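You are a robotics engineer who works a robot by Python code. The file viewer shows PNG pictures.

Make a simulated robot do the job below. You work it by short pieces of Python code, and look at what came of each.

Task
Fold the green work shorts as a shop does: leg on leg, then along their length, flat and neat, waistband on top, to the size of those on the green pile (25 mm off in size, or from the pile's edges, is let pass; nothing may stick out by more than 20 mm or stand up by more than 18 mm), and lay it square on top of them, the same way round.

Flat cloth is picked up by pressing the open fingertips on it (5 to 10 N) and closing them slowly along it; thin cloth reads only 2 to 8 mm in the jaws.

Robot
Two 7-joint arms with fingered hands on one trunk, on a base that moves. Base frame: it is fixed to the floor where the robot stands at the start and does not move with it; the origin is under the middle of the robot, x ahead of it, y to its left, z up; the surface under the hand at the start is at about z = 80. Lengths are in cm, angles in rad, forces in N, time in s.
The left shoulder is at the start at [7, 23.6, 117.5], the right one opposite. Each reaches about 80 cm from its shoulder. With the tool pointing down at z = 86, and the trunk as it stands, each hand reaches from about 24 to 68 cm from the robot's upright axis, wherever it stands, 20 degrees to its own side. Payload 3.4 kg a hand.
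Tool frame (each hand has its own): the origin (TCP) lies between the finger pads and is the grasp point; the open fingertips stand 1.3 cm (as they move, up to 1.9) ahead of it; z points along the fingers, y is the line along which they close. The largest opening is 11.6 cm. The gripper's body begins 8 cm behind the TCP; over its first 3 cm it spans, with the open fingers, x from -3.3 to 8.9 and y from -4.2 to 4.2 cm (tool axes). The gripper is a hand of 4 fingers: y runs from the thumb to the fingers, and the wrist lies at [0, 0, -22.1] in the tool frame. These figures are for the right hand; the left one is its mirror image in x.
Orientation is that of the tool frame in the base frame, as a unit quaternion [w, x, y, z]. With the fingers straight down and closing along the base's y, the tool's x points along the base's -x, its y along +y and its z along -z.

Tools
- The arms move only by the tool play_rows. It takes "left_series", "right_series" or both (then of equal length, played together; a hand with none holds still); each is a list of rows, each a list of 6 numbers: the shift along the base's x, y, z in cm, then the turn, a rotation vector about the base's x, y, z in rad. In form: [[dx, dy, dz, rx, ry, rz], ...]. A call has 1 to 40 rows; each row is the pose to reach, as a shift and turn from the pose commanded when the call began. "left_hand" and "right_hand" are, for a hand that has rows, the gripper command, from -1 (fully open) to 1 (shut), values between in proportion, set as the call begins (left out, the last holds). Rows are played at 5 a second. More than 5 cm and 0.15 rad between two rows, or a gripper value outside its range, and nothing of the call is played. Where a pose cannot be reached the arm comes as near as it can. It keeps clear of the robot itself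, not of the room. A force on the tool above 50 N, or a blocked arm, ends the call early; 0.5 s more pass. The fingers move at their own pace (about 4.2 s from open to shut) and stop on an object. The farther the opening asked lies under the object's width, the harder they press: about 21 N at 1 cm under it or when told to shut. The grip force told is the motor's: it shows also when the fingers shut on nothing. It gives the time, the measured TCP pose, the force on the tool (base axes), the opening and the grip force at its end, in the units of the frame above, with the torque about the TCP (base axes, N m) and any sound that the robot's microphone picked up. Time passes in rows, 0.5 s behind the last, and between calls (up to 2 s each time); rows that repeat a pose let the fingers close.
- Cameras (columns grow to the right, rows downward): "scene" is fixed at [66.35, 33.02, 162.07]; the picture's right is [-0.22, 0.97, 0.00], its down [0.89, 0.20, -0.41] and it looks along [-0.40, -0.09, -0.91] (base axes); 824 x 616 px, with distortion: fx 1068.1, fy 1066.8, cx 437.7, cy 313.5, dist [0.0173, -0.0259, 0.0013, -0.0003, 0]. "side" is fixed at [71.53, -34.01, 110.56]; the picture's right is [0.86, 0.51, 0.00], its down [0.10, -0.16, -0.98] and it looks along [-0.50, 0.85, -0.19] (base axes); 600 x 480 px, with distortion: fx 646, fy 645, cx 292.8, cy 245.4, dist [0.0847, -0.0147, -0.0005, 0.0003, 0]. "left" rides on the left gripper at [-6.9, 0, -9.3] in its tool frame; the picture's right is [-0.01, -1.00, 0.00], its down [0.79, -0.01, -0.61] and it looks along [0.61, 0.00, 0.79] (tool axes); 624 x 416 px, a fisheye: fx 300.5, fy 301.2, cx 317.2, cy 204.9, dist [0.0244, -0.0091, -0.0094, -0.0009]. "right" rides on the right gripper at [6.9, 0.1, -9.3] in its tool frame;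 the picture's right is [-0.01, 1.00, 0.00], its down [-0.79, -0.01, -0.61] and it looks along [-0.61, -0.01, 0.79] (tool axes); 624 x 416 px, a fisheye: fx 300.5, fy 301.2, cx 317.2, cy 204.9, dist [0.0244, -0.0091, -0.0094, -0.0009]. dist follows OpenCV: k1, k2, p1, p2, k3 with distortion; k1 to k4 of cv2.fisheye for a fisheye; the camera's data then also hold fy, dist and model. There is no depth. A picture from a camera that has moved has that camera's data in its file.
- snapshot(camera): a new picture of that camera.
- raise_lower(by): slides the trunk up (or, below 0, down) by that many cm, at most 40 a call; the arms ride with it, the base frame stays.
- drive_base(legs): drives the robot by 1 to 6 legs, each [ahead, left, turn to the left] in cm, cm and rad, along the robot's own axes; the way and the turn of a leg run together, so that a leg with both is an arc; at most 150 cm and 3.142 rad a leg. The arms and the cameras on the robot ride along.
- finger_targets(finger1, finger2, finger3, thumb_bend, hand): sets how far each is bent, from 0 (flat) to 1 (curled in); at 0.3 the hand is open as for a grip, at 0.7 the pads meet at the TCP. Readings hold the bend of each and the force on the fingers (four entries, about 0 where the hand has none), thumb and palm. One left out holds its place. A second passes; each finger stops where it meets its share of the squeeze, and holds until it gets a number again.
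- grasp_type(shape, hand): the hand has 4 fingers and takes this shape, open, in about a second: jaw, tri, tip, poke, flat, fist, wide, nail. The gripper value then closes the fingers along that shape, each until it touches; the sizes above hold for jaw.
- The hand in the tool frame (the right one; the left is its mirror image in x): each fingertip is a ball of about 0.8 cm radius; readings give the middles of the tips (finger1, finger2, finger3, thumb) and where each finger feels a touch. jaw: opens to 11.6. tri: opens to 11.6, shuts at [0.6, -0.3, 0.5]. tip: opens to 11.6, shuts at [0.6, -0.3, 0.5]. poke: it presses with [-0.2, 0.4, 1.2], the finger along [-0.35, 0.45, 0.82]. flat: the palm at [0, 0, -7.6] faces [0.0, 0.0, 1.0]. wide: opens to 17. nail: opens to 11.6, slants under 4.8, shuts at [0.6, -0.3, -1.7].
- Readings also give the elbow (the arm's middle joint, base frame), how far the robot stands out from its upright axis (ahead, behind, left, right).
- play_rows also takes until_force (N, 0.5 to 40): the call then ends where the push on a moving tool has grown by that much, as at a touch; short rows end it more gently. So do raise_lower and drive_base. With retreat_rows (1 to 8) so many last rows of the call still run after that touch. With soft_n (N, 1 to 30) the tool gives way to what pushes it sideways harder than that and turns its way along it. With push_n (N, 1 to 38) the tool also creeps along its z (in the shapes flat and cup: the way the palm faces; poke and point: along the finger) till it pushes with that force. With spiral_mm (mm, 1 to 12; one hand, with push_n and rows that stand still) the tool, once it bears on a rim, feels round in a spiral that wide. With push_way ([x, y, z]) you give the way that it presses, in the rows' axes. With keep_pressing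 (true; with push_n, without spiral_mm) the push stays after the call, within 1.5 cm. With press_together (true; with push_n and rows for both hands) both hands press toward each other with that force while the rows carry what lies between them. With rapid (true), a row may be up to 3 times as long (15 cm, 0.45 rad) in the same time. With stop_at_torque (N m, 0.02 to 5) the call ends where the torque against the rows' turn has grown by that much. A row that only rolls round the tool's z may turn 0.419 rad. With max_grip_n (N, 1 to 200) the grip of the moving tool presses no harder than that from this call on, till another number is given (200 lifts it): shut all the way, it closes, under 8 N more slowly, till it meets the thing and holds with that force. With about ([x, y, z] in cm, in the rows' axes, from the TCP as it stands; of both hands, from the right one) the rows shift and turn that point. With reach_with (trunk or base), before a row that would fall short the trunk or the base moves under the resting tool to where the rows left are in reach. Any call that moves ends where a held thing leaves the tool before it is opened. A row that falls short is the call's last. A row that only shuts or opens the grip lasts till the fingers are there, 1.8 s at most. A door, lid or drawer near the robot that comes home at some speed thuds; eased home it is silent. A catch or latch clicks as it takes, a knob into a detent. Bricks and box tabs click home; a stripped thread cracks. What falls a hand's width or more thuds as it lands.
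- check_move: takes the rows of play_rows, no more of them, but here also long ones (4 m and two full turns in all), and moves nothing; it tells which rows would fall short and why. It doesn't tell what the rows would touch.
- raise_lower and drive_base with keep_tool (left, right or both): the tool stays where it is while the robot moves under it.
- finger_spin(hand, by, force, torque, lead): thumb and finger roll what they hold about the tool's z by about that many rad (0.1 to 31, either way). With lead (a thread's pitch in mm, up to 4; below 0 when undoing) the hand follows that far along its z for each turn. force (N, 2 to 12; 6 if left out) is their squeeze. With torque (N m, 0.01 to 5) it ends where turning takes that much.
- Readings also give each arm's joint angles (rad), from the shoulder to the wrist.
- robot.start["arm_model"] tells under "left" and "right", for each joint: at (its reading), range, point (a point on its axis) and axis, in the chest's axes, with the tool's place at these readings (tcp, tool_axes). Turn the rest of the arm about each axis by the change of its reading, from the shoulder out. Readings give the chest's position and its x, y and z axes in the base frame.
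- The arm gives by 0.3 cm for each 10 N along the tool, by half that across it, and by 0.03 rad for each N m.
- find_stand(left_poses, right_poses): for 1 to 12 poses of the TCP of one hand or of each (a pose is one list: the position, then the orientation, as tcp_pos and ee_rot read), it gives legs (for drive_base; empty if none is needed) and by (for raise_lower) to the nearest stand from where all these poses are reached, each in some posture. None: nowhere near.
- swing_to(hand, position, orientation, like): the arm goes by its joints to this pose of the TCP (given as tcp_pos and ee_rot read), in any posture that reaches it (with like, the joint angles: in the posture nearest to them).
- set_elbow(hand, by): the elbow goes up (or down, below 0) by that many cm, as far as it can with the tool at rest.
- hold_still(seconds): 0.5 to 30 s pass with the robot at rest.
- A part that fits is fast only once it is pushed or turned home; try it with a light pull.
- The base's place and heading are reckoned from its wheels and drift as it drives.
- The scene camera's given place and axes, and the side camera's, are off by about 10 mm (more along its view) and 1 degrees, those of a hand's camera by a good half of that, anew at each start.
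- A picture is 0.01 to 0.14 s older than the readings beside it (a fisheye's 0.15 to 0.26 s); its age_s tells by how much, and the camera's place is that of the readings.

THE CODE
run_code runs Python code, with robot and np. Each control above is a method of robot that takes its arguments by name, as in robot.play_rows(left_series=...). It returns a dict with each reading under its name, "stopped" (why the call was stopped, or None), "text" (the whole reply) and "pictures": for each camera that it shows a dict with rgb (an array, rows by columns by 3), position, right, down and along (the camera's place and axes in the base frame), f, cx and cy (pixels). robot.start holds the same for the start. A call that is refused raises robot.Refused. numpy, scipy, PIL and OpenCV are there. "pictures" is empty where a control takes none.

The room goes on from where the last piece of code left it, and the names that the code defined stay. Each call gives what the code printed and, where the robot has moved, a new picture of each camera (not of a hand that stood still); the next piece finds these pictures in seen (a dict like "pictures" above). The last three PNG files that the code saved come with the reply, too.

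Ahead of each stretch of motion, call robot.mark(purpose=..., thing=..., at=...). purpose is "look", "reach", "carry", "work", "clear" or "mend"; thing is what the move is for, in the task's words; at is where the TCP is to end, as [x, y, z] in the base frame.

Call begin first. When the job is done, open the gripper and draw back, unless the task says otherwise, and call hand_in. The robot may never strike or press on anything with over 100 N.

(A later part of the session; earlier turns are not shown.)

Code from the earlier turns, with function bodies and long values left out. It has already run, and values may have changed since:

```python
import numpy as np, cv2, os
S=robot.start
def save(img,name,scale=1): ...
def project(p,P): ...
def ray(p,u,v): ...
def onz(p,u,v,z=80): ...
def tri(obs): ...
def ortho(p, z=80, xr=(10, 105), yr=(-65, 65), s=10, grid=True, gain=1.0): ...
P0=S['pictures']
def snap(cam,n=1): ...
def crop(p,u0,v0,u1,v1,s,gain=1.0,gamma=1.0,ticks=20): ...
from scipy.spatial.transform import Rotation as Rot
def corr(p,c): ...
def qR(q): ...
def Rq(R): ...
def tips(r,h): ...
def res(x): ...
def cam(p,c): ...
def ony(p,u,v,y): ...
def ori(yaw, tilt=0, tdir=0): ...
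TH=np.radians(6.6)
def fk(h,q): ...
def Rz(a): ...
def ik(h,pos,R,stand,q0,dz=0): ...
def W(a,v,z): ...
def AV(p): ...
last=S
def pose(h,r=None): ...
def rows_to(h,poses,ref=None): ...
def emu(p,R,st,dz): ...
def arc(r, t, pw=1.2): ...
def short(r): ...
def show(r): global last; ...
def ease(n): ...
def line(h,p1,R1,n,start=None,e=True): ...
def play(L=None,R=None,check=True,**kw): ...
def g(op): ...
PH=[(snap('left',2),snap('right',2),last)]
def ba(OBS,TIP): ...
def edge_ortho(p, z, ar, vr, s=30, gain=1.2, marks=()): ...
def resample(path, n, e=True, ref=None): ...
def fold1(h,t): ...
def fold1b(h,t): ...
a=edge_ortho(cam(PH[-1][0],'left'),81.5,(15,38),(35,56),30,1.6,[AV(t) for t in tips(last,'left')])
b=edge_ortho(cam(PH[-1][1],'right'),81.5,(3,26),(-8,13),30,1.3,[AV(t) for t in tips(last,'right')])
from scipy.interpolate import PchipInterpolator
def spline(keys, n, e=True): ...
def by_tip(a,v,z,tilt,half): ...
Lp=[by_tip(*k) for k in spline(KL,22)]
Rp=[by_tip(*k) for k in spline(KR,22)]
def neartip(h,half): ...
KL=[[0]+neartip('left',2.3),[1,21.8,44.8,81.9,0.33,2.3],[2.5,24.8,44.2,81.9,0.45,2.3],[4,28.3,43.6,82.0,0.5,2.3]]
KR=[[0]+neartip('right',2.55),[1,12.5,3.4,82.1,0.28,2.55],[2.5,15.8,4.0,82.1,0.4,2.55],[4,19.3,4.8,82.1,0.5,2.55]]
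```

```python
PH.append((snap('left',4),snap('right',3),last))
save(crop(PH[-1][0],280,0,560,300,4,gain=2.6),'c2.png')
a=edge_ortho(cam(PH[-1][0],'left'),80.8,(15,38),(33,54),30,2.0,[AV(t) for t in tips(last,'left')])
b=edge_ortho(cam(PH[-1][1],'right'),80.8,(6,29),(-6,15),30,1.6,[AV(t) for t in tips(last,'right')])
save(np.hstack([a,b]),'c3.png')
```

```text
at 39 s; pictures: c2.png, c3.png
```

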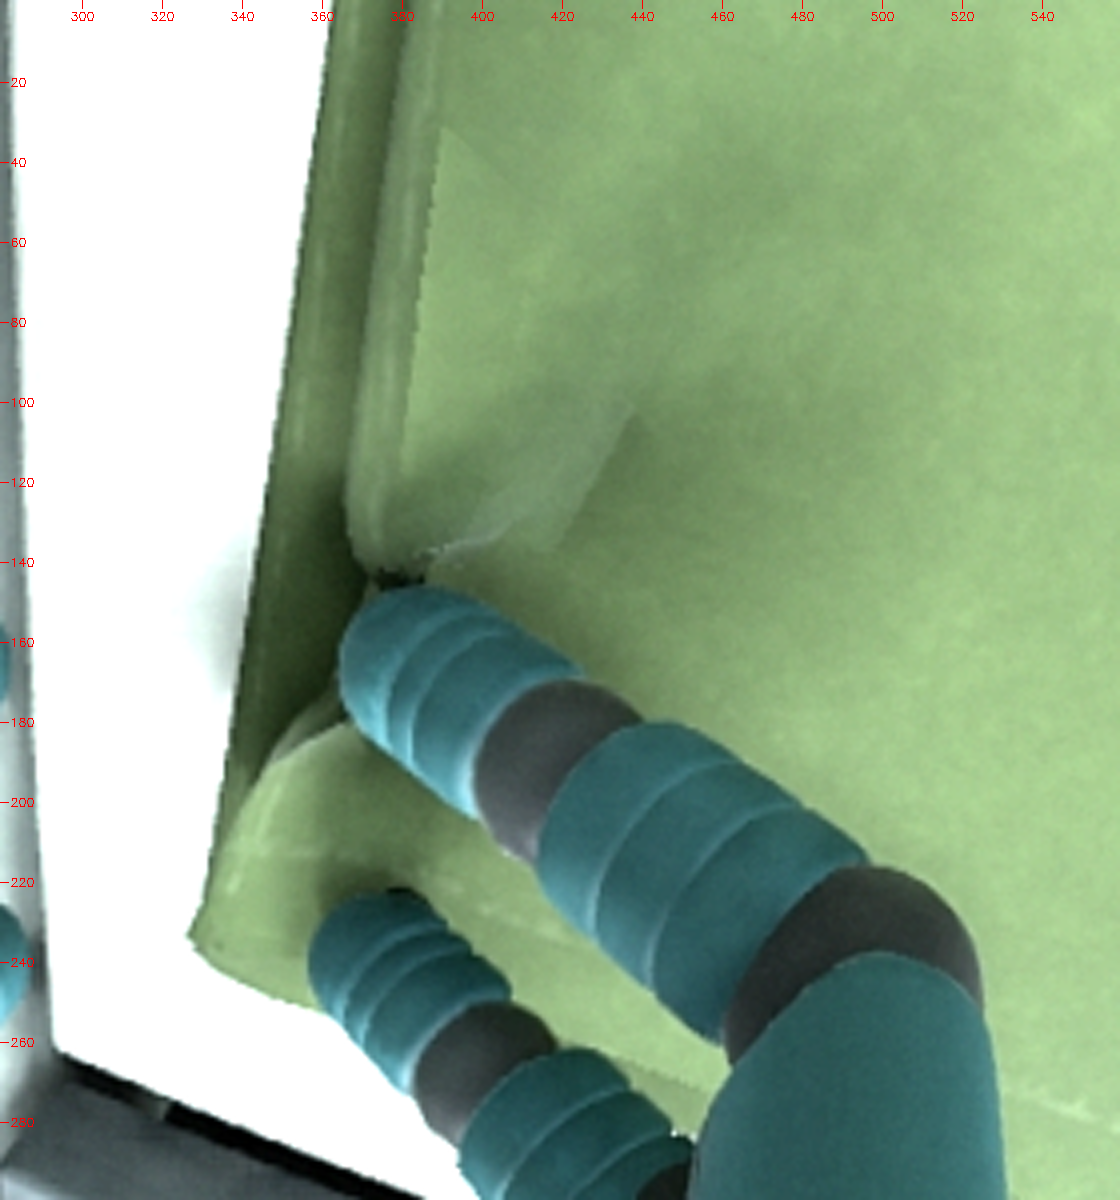

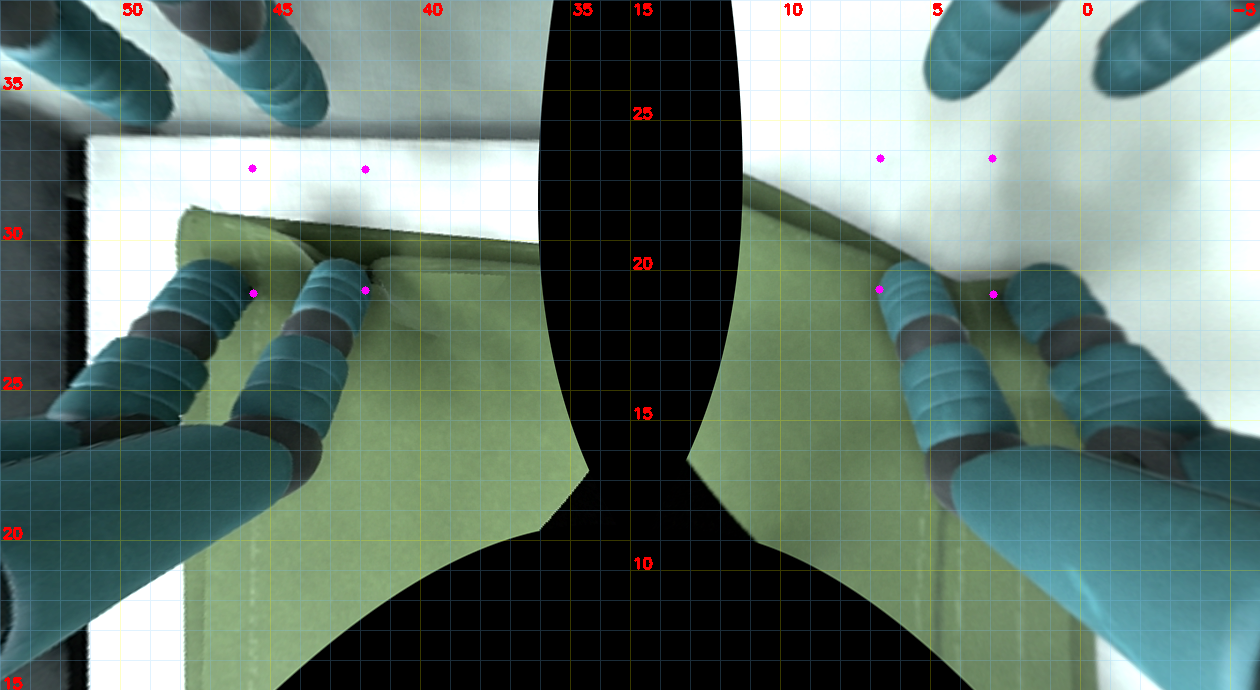

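```python
def path(h,keys,n,e=True):
    # keys: (time,pos,R); the present pose is put in at time 0
    p0,R0=pose(h); K=[[0,*p0,0,0,0]]+[[t,*p,*Rot.from_matrix(R@R0.T).as_rotvec()] for t,p,R in keys]
    return [(k[:3],Rot.from_rotvec(k[3:]).as_matrix()@R0) for k in spline(K,n,e)]
YL=TH-np.pi/2; YR=TH+np.pi/2
robot.mark(purpose='reach',thing='green work shorts',at=[float(x) for x in W(12,4.3,82)])
Lp=path('left',[(1,W(28,43,88),ori(TH,0.48,TH)),(2.5,W(19,28,96),ori(TH-0.7,0.25,TH)),(5,W(12,6,95),ori(YL))],24)
Rp=path('right',[(1,W(19,4,89),ori(TH,0.5,TH)),(2.8,W(4,-8,101),ori(TH+0.8,0.5,TH)),(5,W(-8,-13,107),ori(YR+0.25,0.5,TH+0.25))],24)
r=play(Lp,Rp,left_hand=g(4.4),right_hand=g(4.4))
```

```text
NOT PLAYED {'right': 'row 16, 17, 18, 19, 20, 21, 22, 23, 24 (row 16: joint 4 at its end (1 is at the shoulder); short by 1.2 cm and 0.052 rad; the last pose is in reach with the trunk moved by -20.0 cm; with reach_with the robot looks for a place from which the rows are in reach)'}
at 39 s; pictures: scene, side
```

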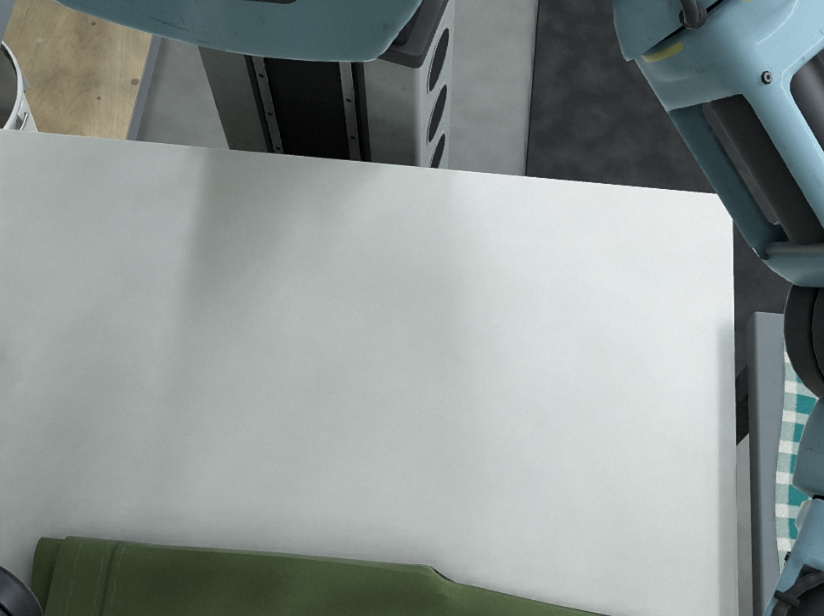

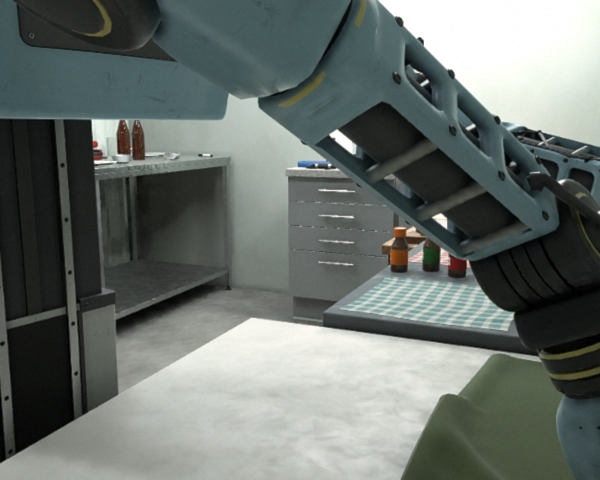

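```python
def virt(h,p,R):
    # camera of hand h if its tool stood at p,R
    p0,R0=pose(h,S); c=cam(P0[h],h); T=R@R0.T; q=dict(c)
    q['position']=p+T@(c['position']-p0)
    for k in ['right','down','along']: q[k]=T@c[k]
    return q
half=np.array([(0,0),(19.8,0),(20,4.2),(24.4,13),(27.1,19.4),(28.8,29),(30.3,31.4),(31.7,48.2),(3.4,48.2),(2,32),(0,29.2),(0,0)])
def dens(pl,n=8): return np.vstack([np.linspace(a,b,n) for a,b in zip(pl[:-1],pl[1:])])
pile=np.array([(-13.9,-9.5),(5.5,-9.5),(6,-14),(9,-17),(17,-17.5),(15,-36),(-13.2,-36),(-13.9,-9.5)])
ims=[]
for a,v,z,yaw,tilt in [(-1,-17,106,0.25,0.25),(0,-15,108,0.6,0.35),(2,-18,106,0.9,0.5),(0,-18,110,0.0,0.3)]:
    p,R=W(a,v,z),ori(YR+yaw,tilt,TH+yaw); c=virt('right',p,R); im=PH[-1][1]['rgb'].copy()
    for pl,zz,col in [(half,80.7,(255,0,255)),(pile,82.8,(255,0,0))]:
        uv=project(c,np.array([W(x,y,zz) for x,y in dens(pl)])); cv2.polylines(im,[uv.astype(np.int32)],False,col,2)
    ims.append(im); print(ik('right',p,R,(18.3,10.5,-.1),np.array(last['right_joint angles']),9)[:2])
save(np.vstack([np.hstack(ims[:2]),np.hstack(ims[2:])]),'c1.png')
```

```text
(array([ 1.92,  1.27, -1.9 ,  2.36,  1.5 , -1.3 , -0.94]), np.float64(0.022253995649103863))
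(array([ 1.86,  1.3 , -1.79,  2.34,  1.59, -1.22, -1.34]), np.float64(0.02523197237095244))
(array([ 1.71,  1.41, -1.75,  2.18,  1.75, -1.06, -1.97]), np.float64(0.03136510881295746))
(array([ 1.97,  1.26, -1.81,  2.35,  1.52, -1.4 , -0.69]), np.float64(0.01984446936664074))
at 39 s; pictures: c1.png
```

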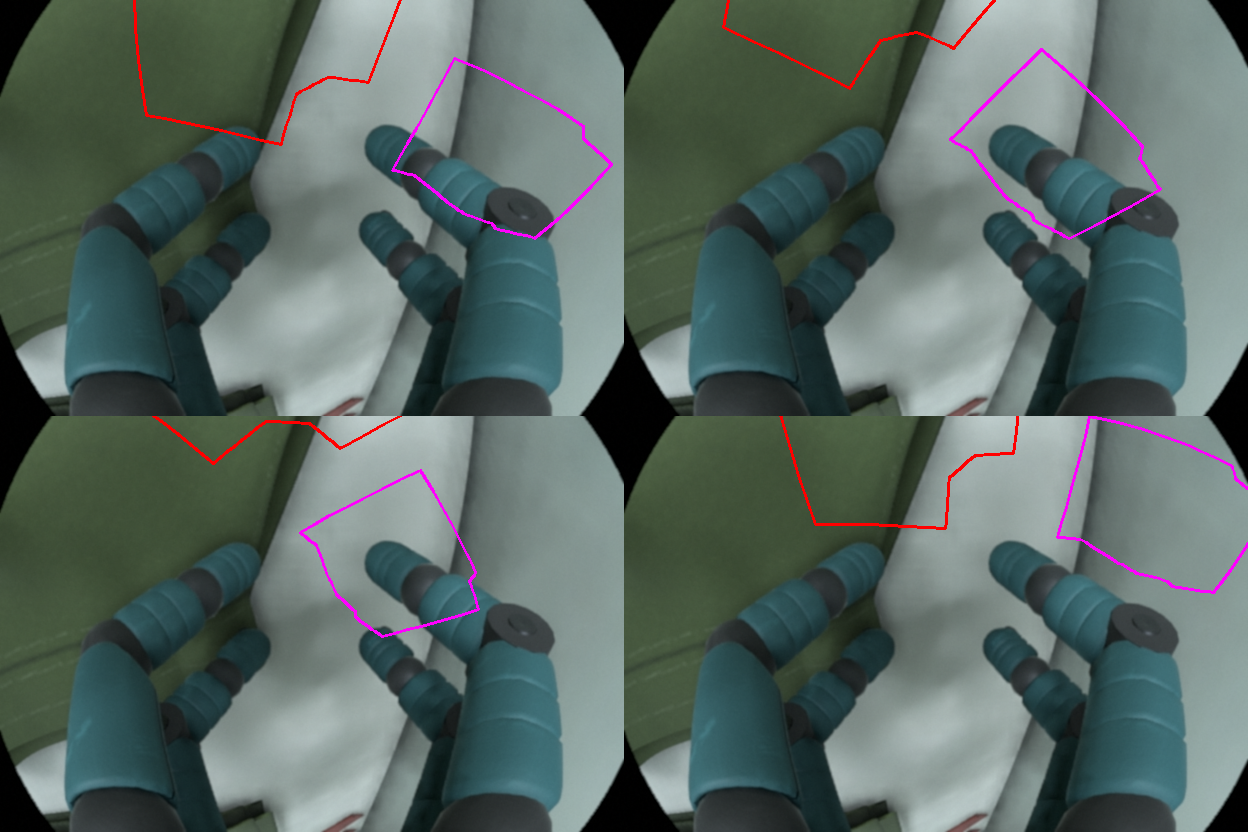

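```python
pR,RR=W(1,-17,106),ori(YR+0.05,0.5,TH+0.75)
Lp=path('left',[(1,W(28,43,88),ori(TH,0.48,TH)),(2.5,W(19,28,96),ori(TH-0.7,0.25,TH)),(5,W(12,6,95),ori(YL))],24)
Rp=path('right',[(1,W(19,4,89),ori(TH,0.5,TH)),(2.8,W(9,-8,100),ori(TH+0.8,0.45,TH+0.3)),(5,pR,RR)],24)
r=play(Lp,Rp,left_hand=g(4.4),right_hand=g(6))
```

```text
Traceback (most recent call last):
  File "code31", line 5, in <module>
    r=play(Lp,Rp,left_hand=g(4.4),right_hand=g(6))
  File "code11", line 25, in play
    r=robot.play_rows(**a,**kw); show(r); return r
Refused: row 10 steps farther than a row can; nothing moved
at 39 s; pictures: scene, side
```

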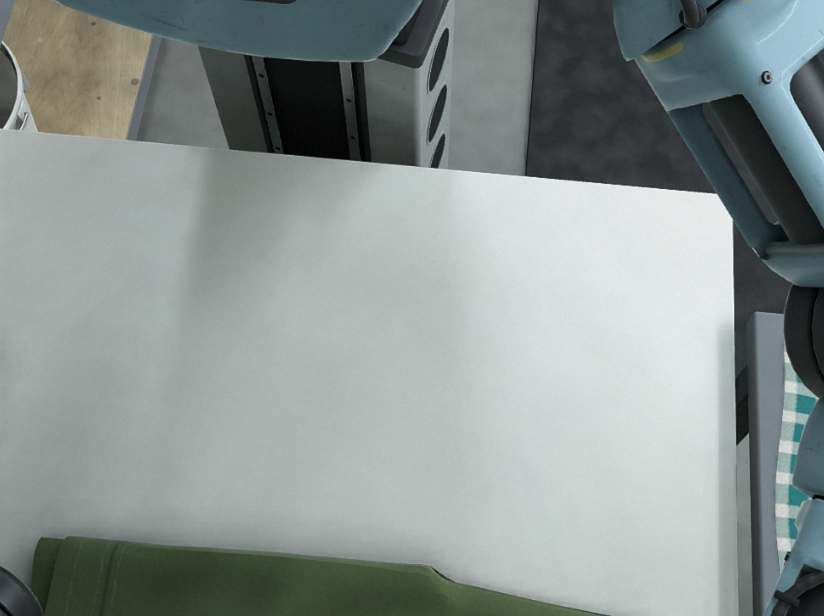

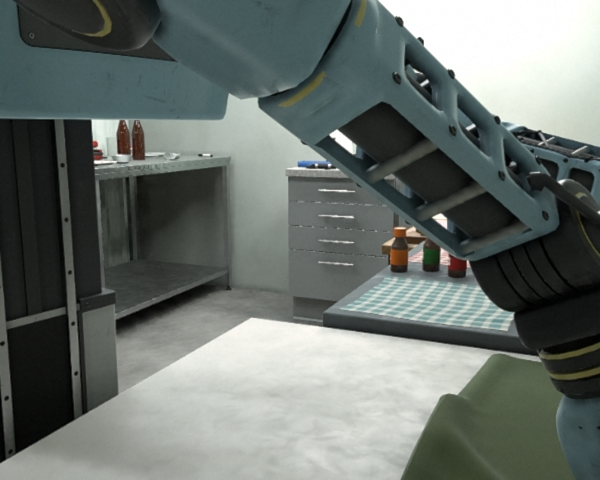

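```python
def maxstep(P,h):
    P=[pose(h)]+P
    return max(np.linalg.norm(a[0]-b[0]) for a,b in zip(P,P[1:])),max(Rot.from_matrix(a[1]@b[1].T).magnitude() for a,b in zip(P,P[1:]))
Lp=path('left',[(1,W(28,43,88),ori(TH-0.1,0.46,TH)),(2.7,W(19,28,96),ori(TH-0.75,0.25,TH)),(5,W(12,6,95),ori(YL))],26)
Rp=path('right',[(1,W(19,4,89),ori(TH+0.1,0.5,TH)),(2.8,W(9,-8,100),ori(TH+0.8,0.45,TH+0.3)),(5,pR,RR)],26)
print(maxstep(Lp,'left'),maxstep(Rp,'right'))
r=play(Lp,Rp)
```

```text
(np.float64(3.267735254480157), 0.11427207185582311) (np.float64(2.963553048283792), 0.1086942794241203)
t 44.2 stopped stopped in row 24 (right hand): the arm was blocked (upper arm on something outside); the commanded pose is now the measured one base [18.3, 10.53, -0.099] chest [18.54, 10.34, 126.63]
  left [66.44 16.27 95.64] av [13.4  12.43] yaw -70.3 z [ 0.08  0.01 -1.  ] F [0.5, 0.3, -0.1] open 2.99 grip 0.0 ff [0.0, 0.0, 0.1, 0.0, 0.0, 0.1] 
     q [0.901, 0.501, -1.037, 1.745, 0.944, -1.777, -0.124]
  right [ 59.25 -12.07 105.  ] av [  3.   -14.89] yaw 88.4 z [ 0.34  0.3  -0.89] F [0.4, -0.5, -0.7] open 3.5 grip 0.0 ff [0.0, 0.0, 0.0, 0.0, 0.0, 0.0] 
     q [2.033, 1.265, -2.126, 2.293, 1.504, -0.932, -0.56]
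at 44 s; pictures: scene, right, left, side
```

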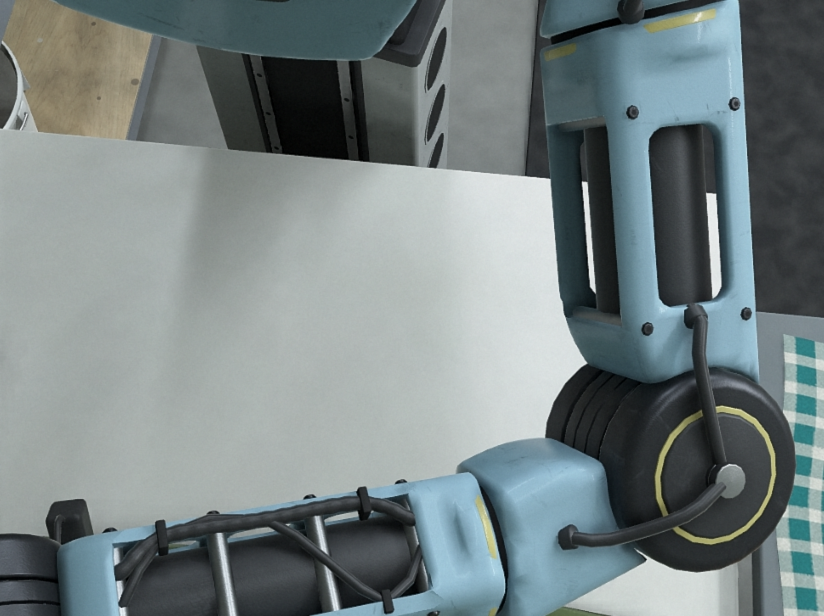

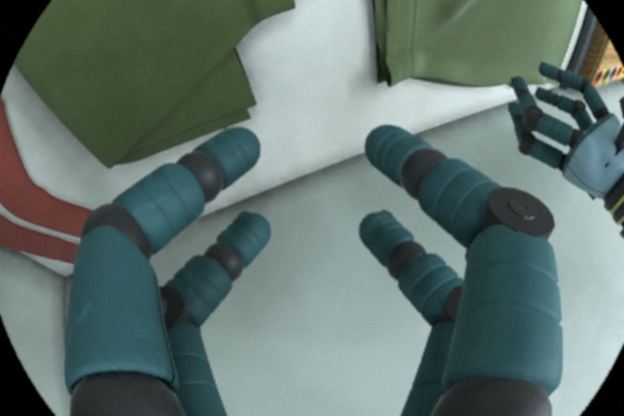

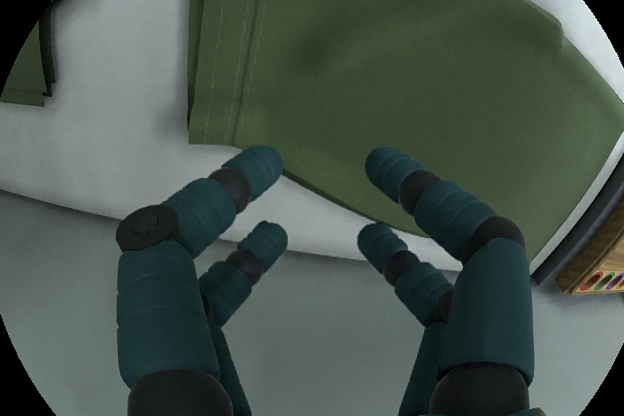

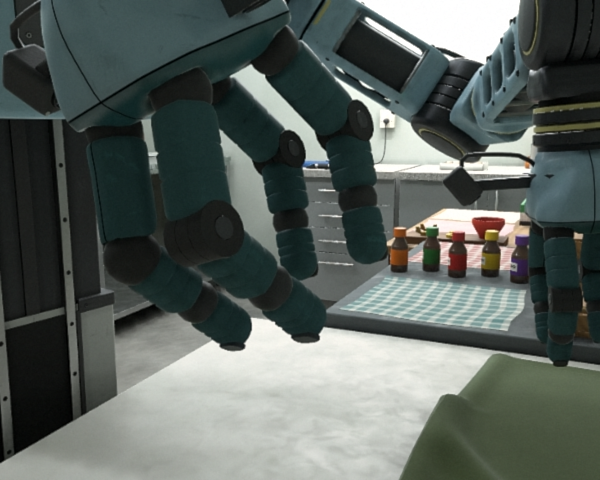

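```python
print(last['text'])
q=np.array(last['right_joint angles']); p,R,pts=fk('right',q); c=np.array(last['chest position']); B=np.array(last['chest axes']).T
print(pts@B.T+c)
save(np.hstack([crop(PH[1][1],0,100,260,416,3,1.3,0.9),crop(PH[3][1],0,100,260,416,3,1.3,0.9)]),'c1.png')
save(np.hstack([crop(PH[2][1],0,100,260,416,3,1.3,0.9),crop(PH[4][1],0,100,260,416,3,1.3,0.9)]),'c2.png')
save(np.hstack([crop(P0['right'],0,0,200,120,4),crop(PH[0][1],0,0,200,120,4)]),'c3.png')
```

```text
time_s: 44.2
left_tcp_pos: [66.44, 16.27, 95.64]
left_ee_rot: [0.004, 0.984, 0.171, 0.038]
left_wrist_force: [0.5, 0.3, -0.1]
left_wrist_torque: [-0.02, 0.06, 0.0]
left_opening: 2.99
left_grasp_force: 0.0
left_shape: jaw
left_bend: [0.6, 0.6, 0.6, 0.6]
left_finger forces: [0.0, 0.0, 0.1, 0.0, 0.0, 0.1]
left_fingertips: [[-1.81, 2.29, 0.53], [1.93, 2.35, 0.54], [1.92, -2.34, 0.4], [-1.81, -2.3, 0.52]]
left_joint angles: [0.901, 0.501, -1.037, 1.745, 0.944, -1.777, -0.124]
left_elbow: [49.2, 42.0, 112.2]
right_tcp_pos: [59.25, -12.07, 105.0]
right_ee_rot: [0.168, 0.042, 0.971, 0.162]
right_wrist_force: [0.4, -0.5, -0.7]
right_wrist_torque: [0.13, 0.03, 0.08]
right_opening: 3.5
right_grasp_force: 0.0
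right_shape: jaw
right_bend: [0.58, 0.58, 0.58, 0.58]
right_finger forces: [0.0, 0.0, 0.0, 0.0, 0.0, 0.0]
right_fingertips: [[1.87, 2.5, 0.51], [-1.87, 2.54, 0.46], [-1.91, -2.68, 0.53], [1.91, -2.46, 0.49]]
right_joint angles: [2.033, 1.265, -2.126, 2.293, 1.504, -0.932, -0.56]
right_elbow: [30.3, -40.1, 130.0]
left joints allow a turn about the tool's z of: [2.967, -3.316]
right joints allow a turn about the tool's z of: [3.491, -2.443]
the right upper arm leant on something, up to 14 N
trunk travel left (down, up): [-77.3, 16.7]
robot x, y, heading: [18.3, 10.53, -0.099]
stands out: [52.0, 26.0, 42.0, 56.0]
chest position: [18.54, 10.34, 126.63]
chest axes: [[0.9949, -0.1011, -0.0026], [0.1011, 0.9949, -0.0001], [0.0026, -0.0002, 1.0]]
stops so far: 1
stopped in row 24 (right hand): the arm was blocked (upper arm on something outside); the commanded pose is now the measured one
[[ 23.53  -7.39 126.6 ]
 [ 22.86 -14.04 126.59]
 [ 24.26 -22.05 127.68]
 [ 30.36 -40.29 129.9 ]
 [ 38.64 -34.67 128.32]
 [ 51.49 -18.91 124.8 ]
 [ 53.38 -17.25 119.91]]
at 44 s; pictures: c1.png, c2.png, c3.png
```

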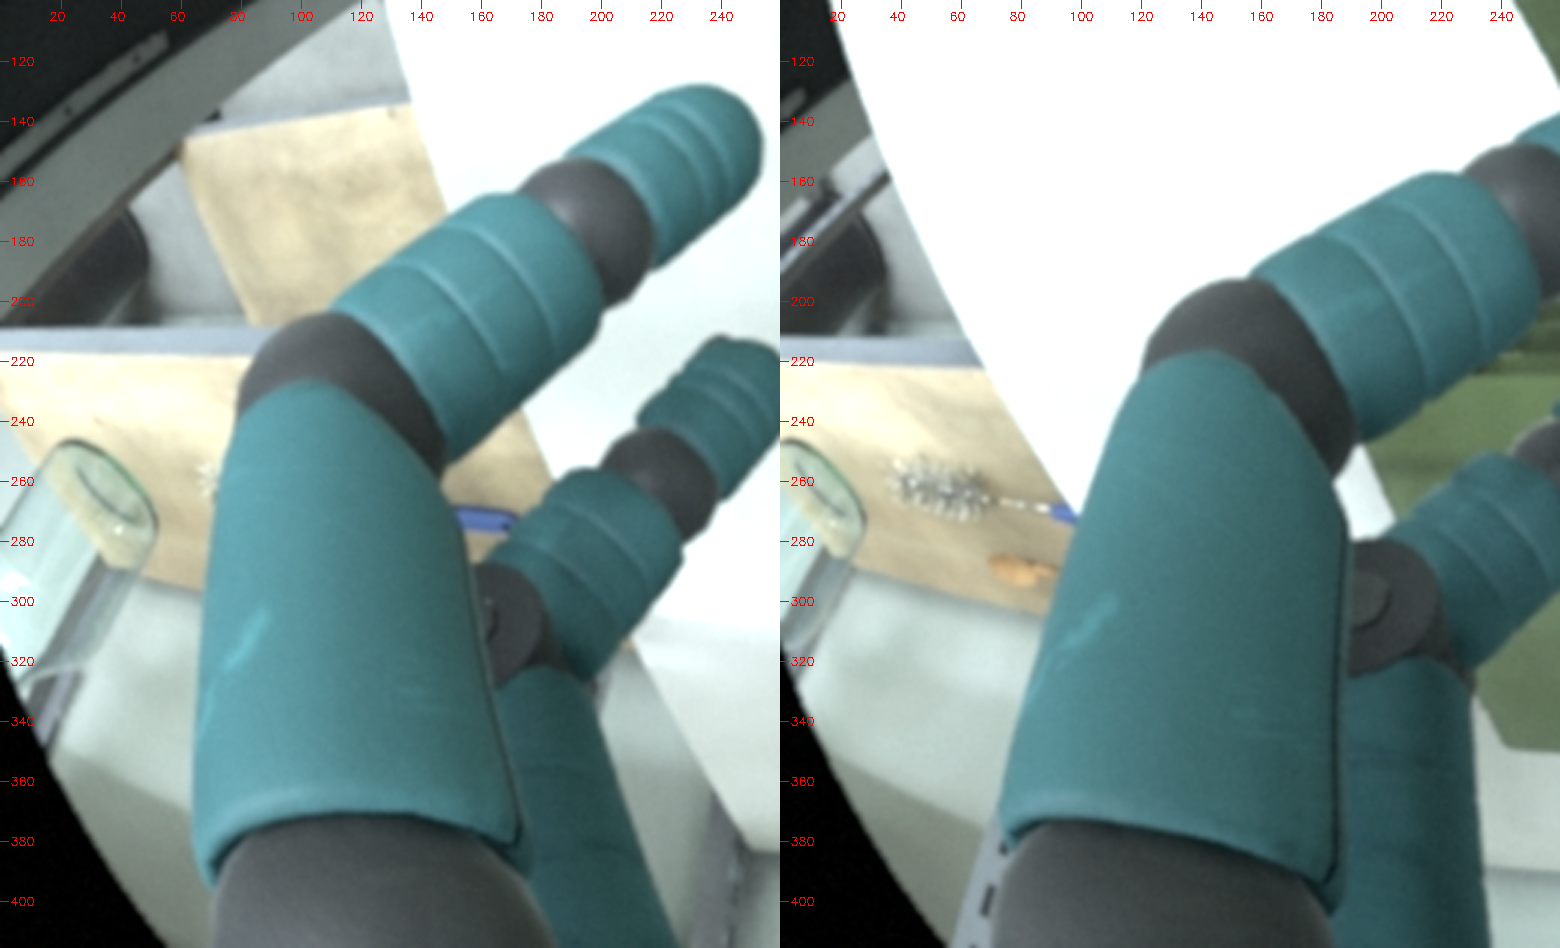

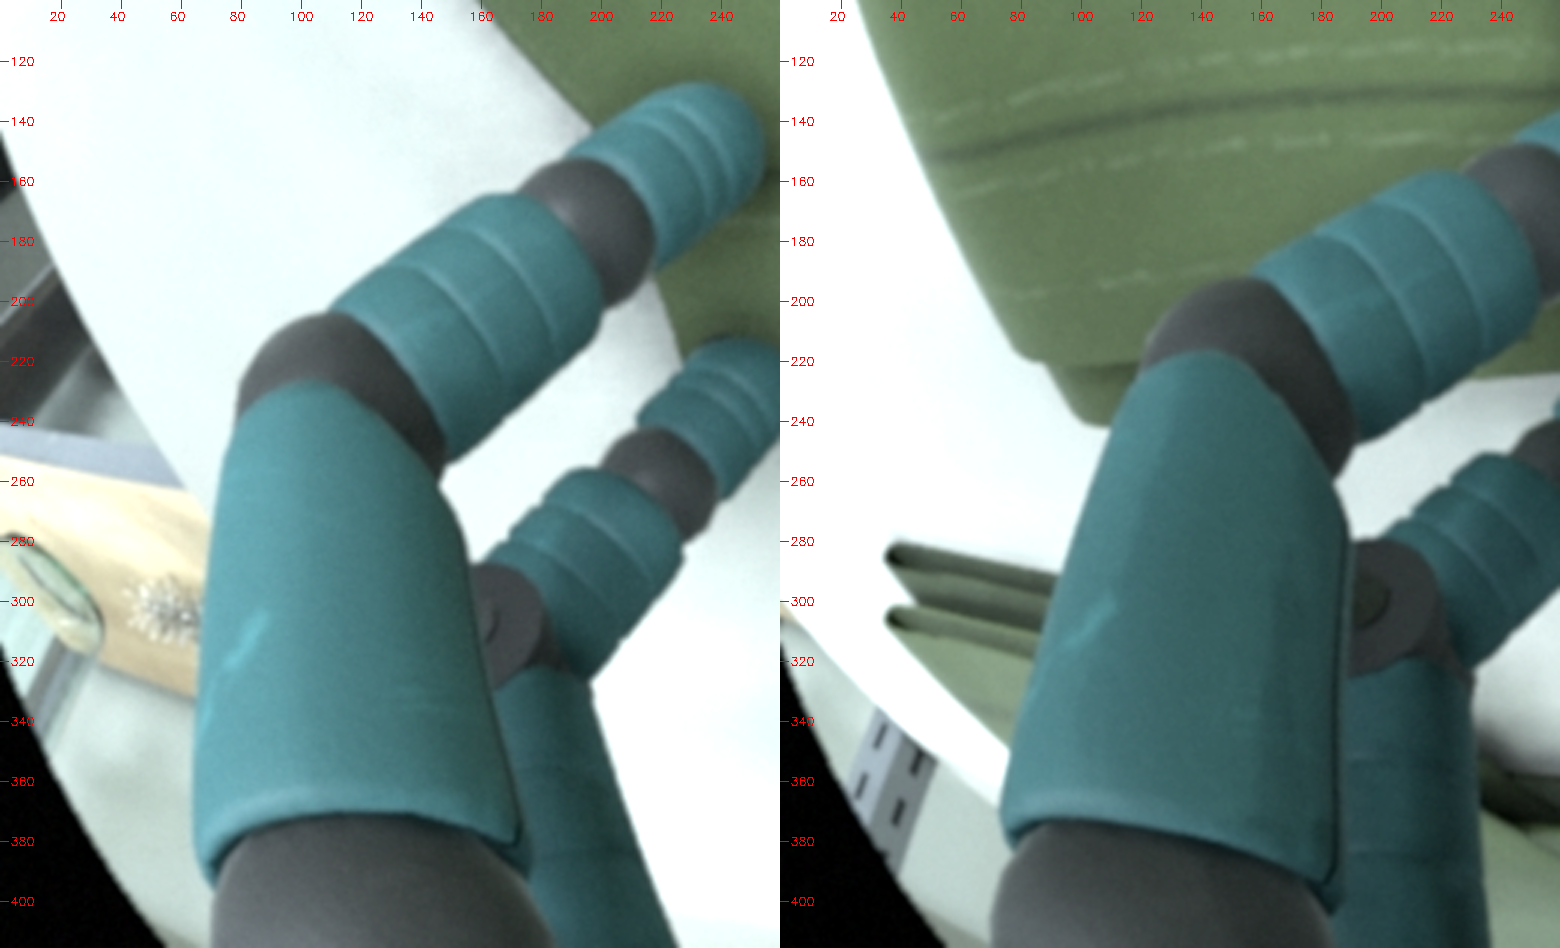

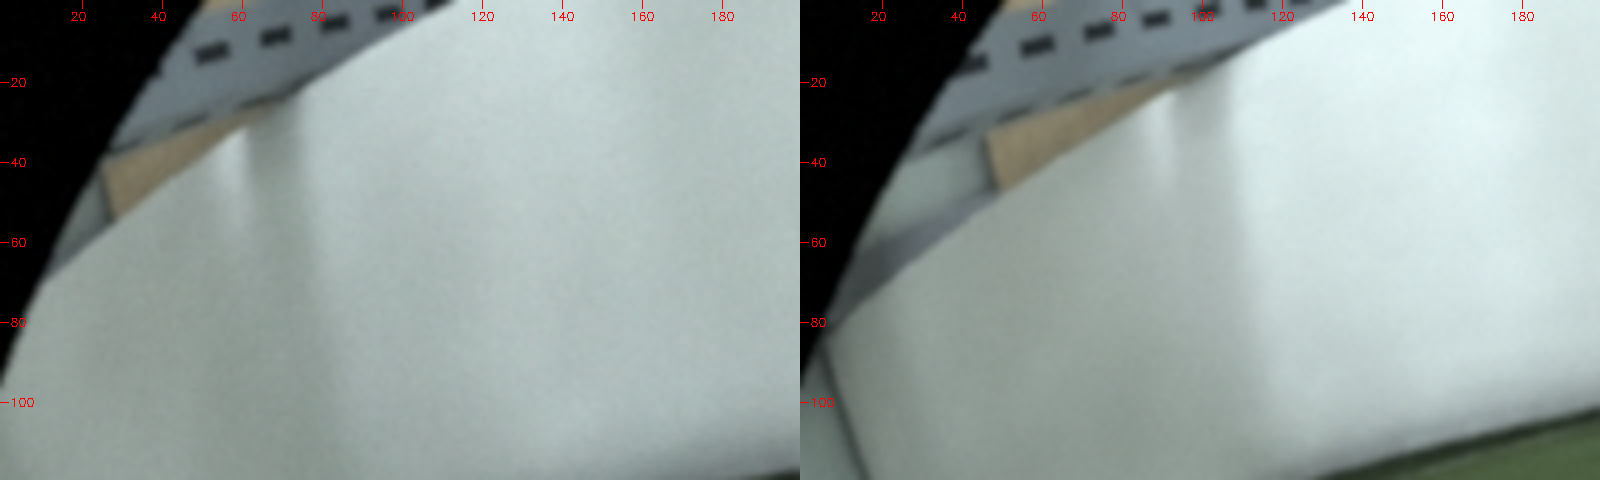

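```python
def az(p,u,v):
    d=ray(p,u,v); return np.array(p['position'])[:2],d[:2]/np.linalg.norm(d[:2])
def isect(a,b):
    t=np.linalg.solve(np.c_[a[1],-b[1]],b[0]-a[0]); return a[0]+t[0]*a[1]
c0=cam(P0['right'],'right'); c4=cam(PH[4][1],'right'); c3=cam(PH[3][1],'right')
for n0,(u0,v0) in [('back',(50,2)),('corner',(40,31)),('side',(40,36))]:
    for n4,(u4,v4) in [('back',(33,337)),('corner',(42,345)),('side',(52,353))]:
        print(n0,n4,isect(az(c0,u0,v0),az(c4,u4,v4)))
print('back/back',isect(az(c0,50,2),az(c3,63,395)))
# shelf front edge from two views
c1=cam(PH[1][1],'right'); cl=cam(P0['left'],'left')
for y in [-30,-33,-36,-39]:
    print(y,ony(c1,10,217,y),ony(c1,85,219,y),ony(c3,10,221,y),ony(cl,583,199,y),ony(cl,551,266,y))
PH.append((snap('left',3),snap('right',3),last))
save(edge_ortho(cam(PH[-1][0],'left'),80.8,(-5,38),(-22,56),16,1.7,[half]),'c1.png')
save(edge_ortho(cam(PH[-1][1],'right'),82.8,(-10,38),(-45,33),16,1.4,[pile]),'c2.png')
```

```text
back back [ 18.54 -32.3 ]
back corner [ 17.45 -36.7 ]
back side [ 16.13 -42.02]
corner back [ 23.39 -27.76]
corner corner [ 22.91 -31.22]
corner side [ 22.35 -35.29]
side back [ 24.15 -27.05]
side corner [ 23.76 -30.37]
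side side [ 23.3  -34.26]
back/back [ 18.68 -31.74]
-30 [-37.83 -30.    69.03] [ -9.88 -30.    65.65] [-23.95 -30.    67.21] [  5.65 -30.    60.7 ] [-20.1  -30.    63.03]
-33 [-43.5  -33.    66.24] [-13.45 -33.    62.6 ] [-29.53 -33.    64.55] [  4.19 -33.    58.67] [-22.57 -33.    61.09]
-36 [-49.18 -36.    63.45] [-17.01 -36.    59.56] [-35.12 -36.    61.9 ] [  2.73 -36.    56.64] [-25.03 -36.    59.15]
-39 [-54.85 -39.    60.67] [-20.57 -39.    56.51] [-40.7  -39.    59.24] [  1.26 -39.    54.61] [-27.5  -39.    57.21]
at 44 s; pictures: c1.png, c2.png
```

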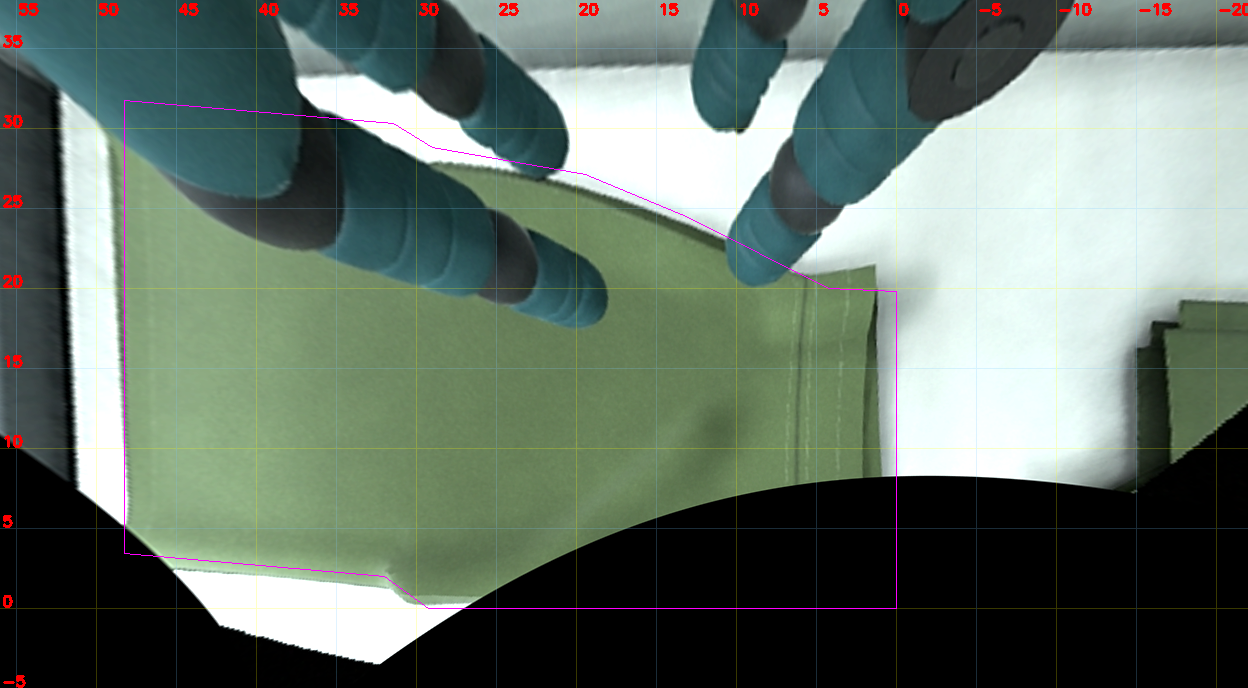

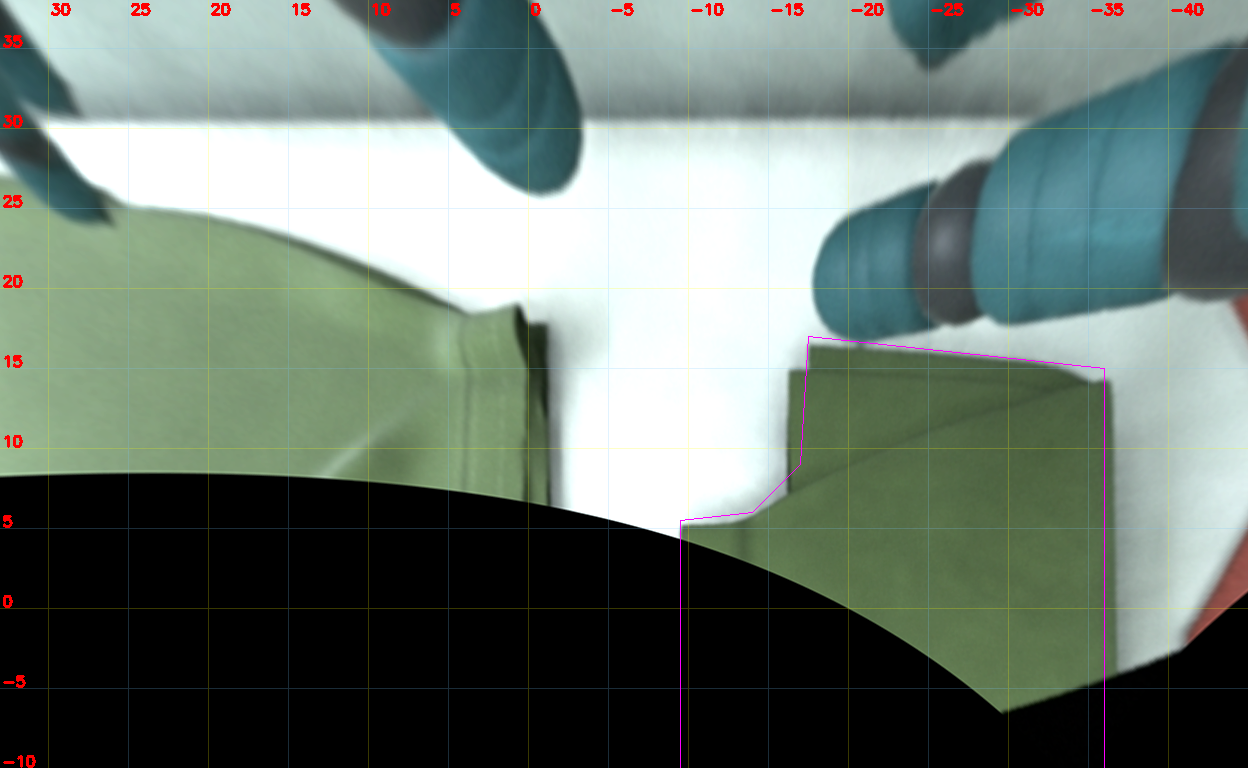

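```python
rs=robot.snapshot(camera='left'); print(rs['text']); p=rs['pictures']['left']
print({k:v for k,v in p.items() if k!='rgb'})
vv=virt('left',*pose('left')); cc=cam(p,'left'); print(vv['position'],cc['position'],vv['right'],cc['right'])
print({k:v for k,v in PH[-1][0].items() if k!='rgb'})
save(edge_ortho(cam(p,'left'),80.1,(-5,38),(-22,56),16,1.7,[half]),'c1.png')
save(edge_ortho(cam(PH[-1][1],'right'),80.1,(-10,40),(-45,50),14,1.4,[half]),'c2.png')
```

```text
taken
{'position': array([ 59.28,  13.93, 104.36]), 'right': array([-0.34,  0.94, -0.02]), 'down': array([0.7 , 0.27, 0.66]), 'along': array([ 0.63,  0.21, -0.75]), 'f': 300.5, 'cx': 317.2, 'cy': 204.9, 'fy': 301.2, 'dist': array([ 0.02, -0.01, -0.01, -0.  ]), 'model': 'fisheye', 'age_s': 0.243}
[ 58.94  13.61 104.18] [ 58.91  13.76 104.19] [-0.33  0.94 -0.02] [-0.34  0.94 -0.02]
{'position': array([ 59.28,  13.93, 104.36]), 'right': array([-0.34,  0.94, -0.02]), 'down': array([0.7 , 0.27, 0.66]), 'along': array([ 0.63,  0.21, -0.75]), 'f': 300.5, 'cx': 317.2, 'cy': 204.9, 'fy': 301.2, 'dist': array([ 0.02, -0.01, -0.01, -0.  ]), 'model': 'fisheye', 'age_s': 0.243}
at 44 s; pictures: c1.png, c2.png
```

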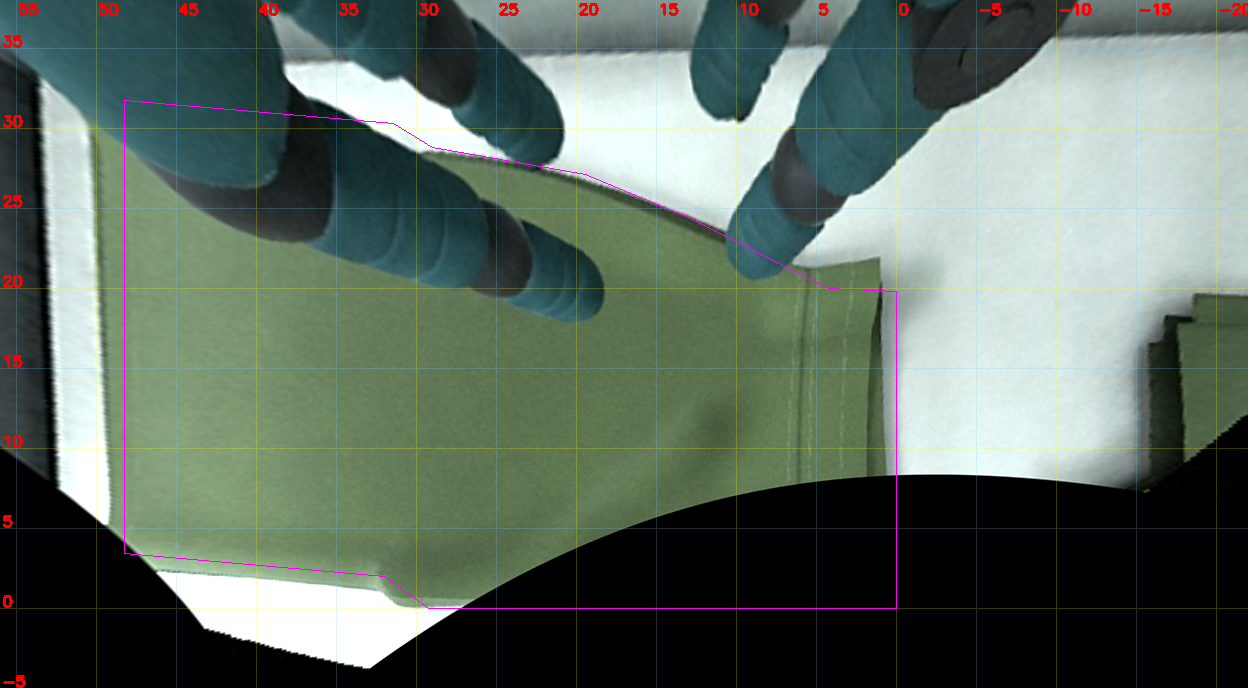

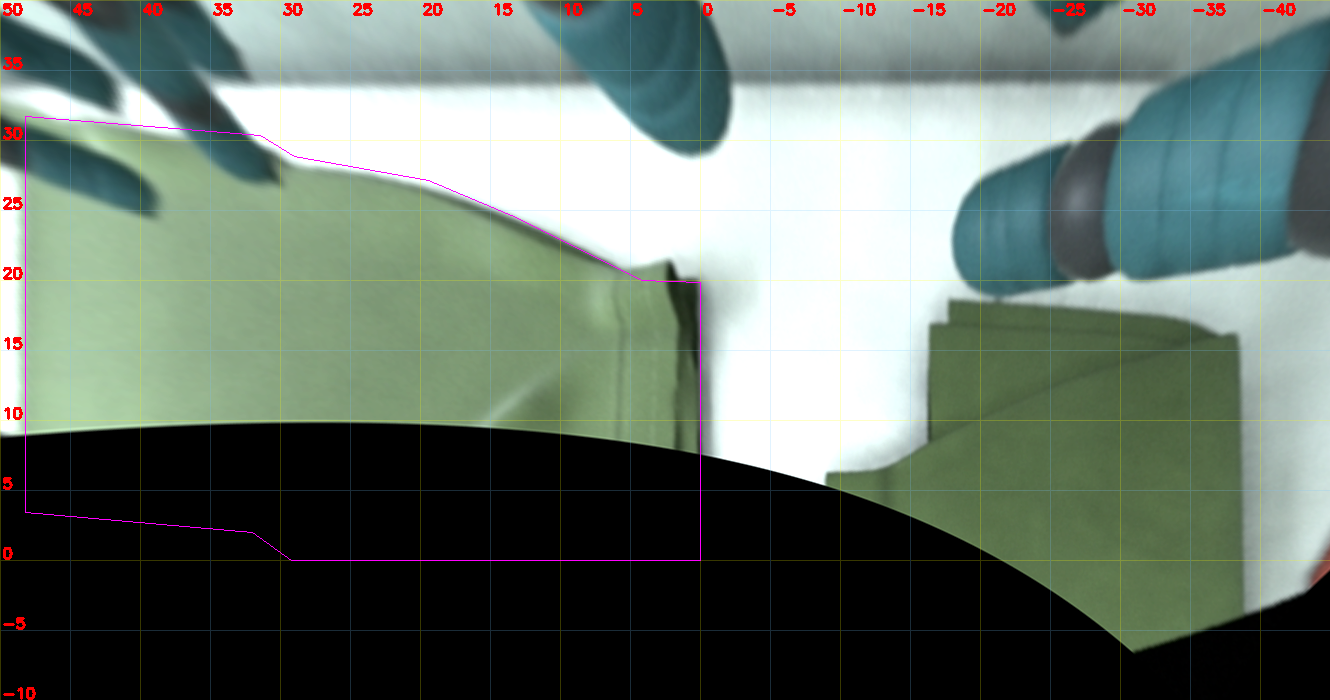

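```python
POST=np.array([23.0,-31.3])
def armclear(r=None):
    r=r or last; _,_,pts=fk('right',np.array(r['right_joint angles'])); P=pts@np.array(r['chest axes'])+np.array(r['chest position'])
    seg=np.vstack([np.linspace(P[1],P[3],30),np.linspace(P[3],P[5],30)])[:,:2]
    near=np.c_[np.minimum(seg[:,0],POST[0]),np.minimum(seg[:,1],POST[1])]
    return np.linalg.norm(seg-near,axis=1).min()-4.6
print('clear before',armclear())
robot.mark(purpose='reach',thing='green work shorts',at=[float(x) for x in W(12,5,82)])
Lp=path('left',[(1,W(12.3,6.5,90),ori(YL+0.05,0.02,TH)),(2,W(12,5,84.2),ori(YL))],12)
Rp=line('right',W(5,-17,102),ori(YR+0.15,0.25,TH+0.9),12)
r=play(Lp,Rp,left_hand=g(4.4),right_hand=g(6)); print('clear',armclear(),[l for l in r['text'].split('\n') if 'leant' in l])
```

```text
clear before 0.018805853398329297
t 47.9 stopped None base [18.3, 10.53, -0.099] chest [18.56, 10.22, 126.63]
  left [66.    8.86 84.17] av [12.11  5.12] yaw -83.2 z [ 0.01 -0.   -1.  ] F [0.5, 0.2, 0.4] open 4.35 grip 0.0 ff [0.1, 0.1, 0.0, 0.0, 0.1, 0.0] 
     q [0.852, 0.225, -1.203, 1.309, 0.848, -1.525, -0.386]
  right [ 61.47 -13.83 101.93] av [  5.  -16.9] yaw 106.1 z [ 0.14  0.21 -0.97] F [0.5, -0.7, -0.6] open 5.93 grip 0.0 ff [0.1, 0.0, 0.0, 0.1, 0.0, 0.0] 
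     q [1.944, 1.044, -2.1, 2.012, 1.707, -1.061, -1.045]
clear 3.4866308032360624 []
at 48 s; pictures: scene, right, left, side
```

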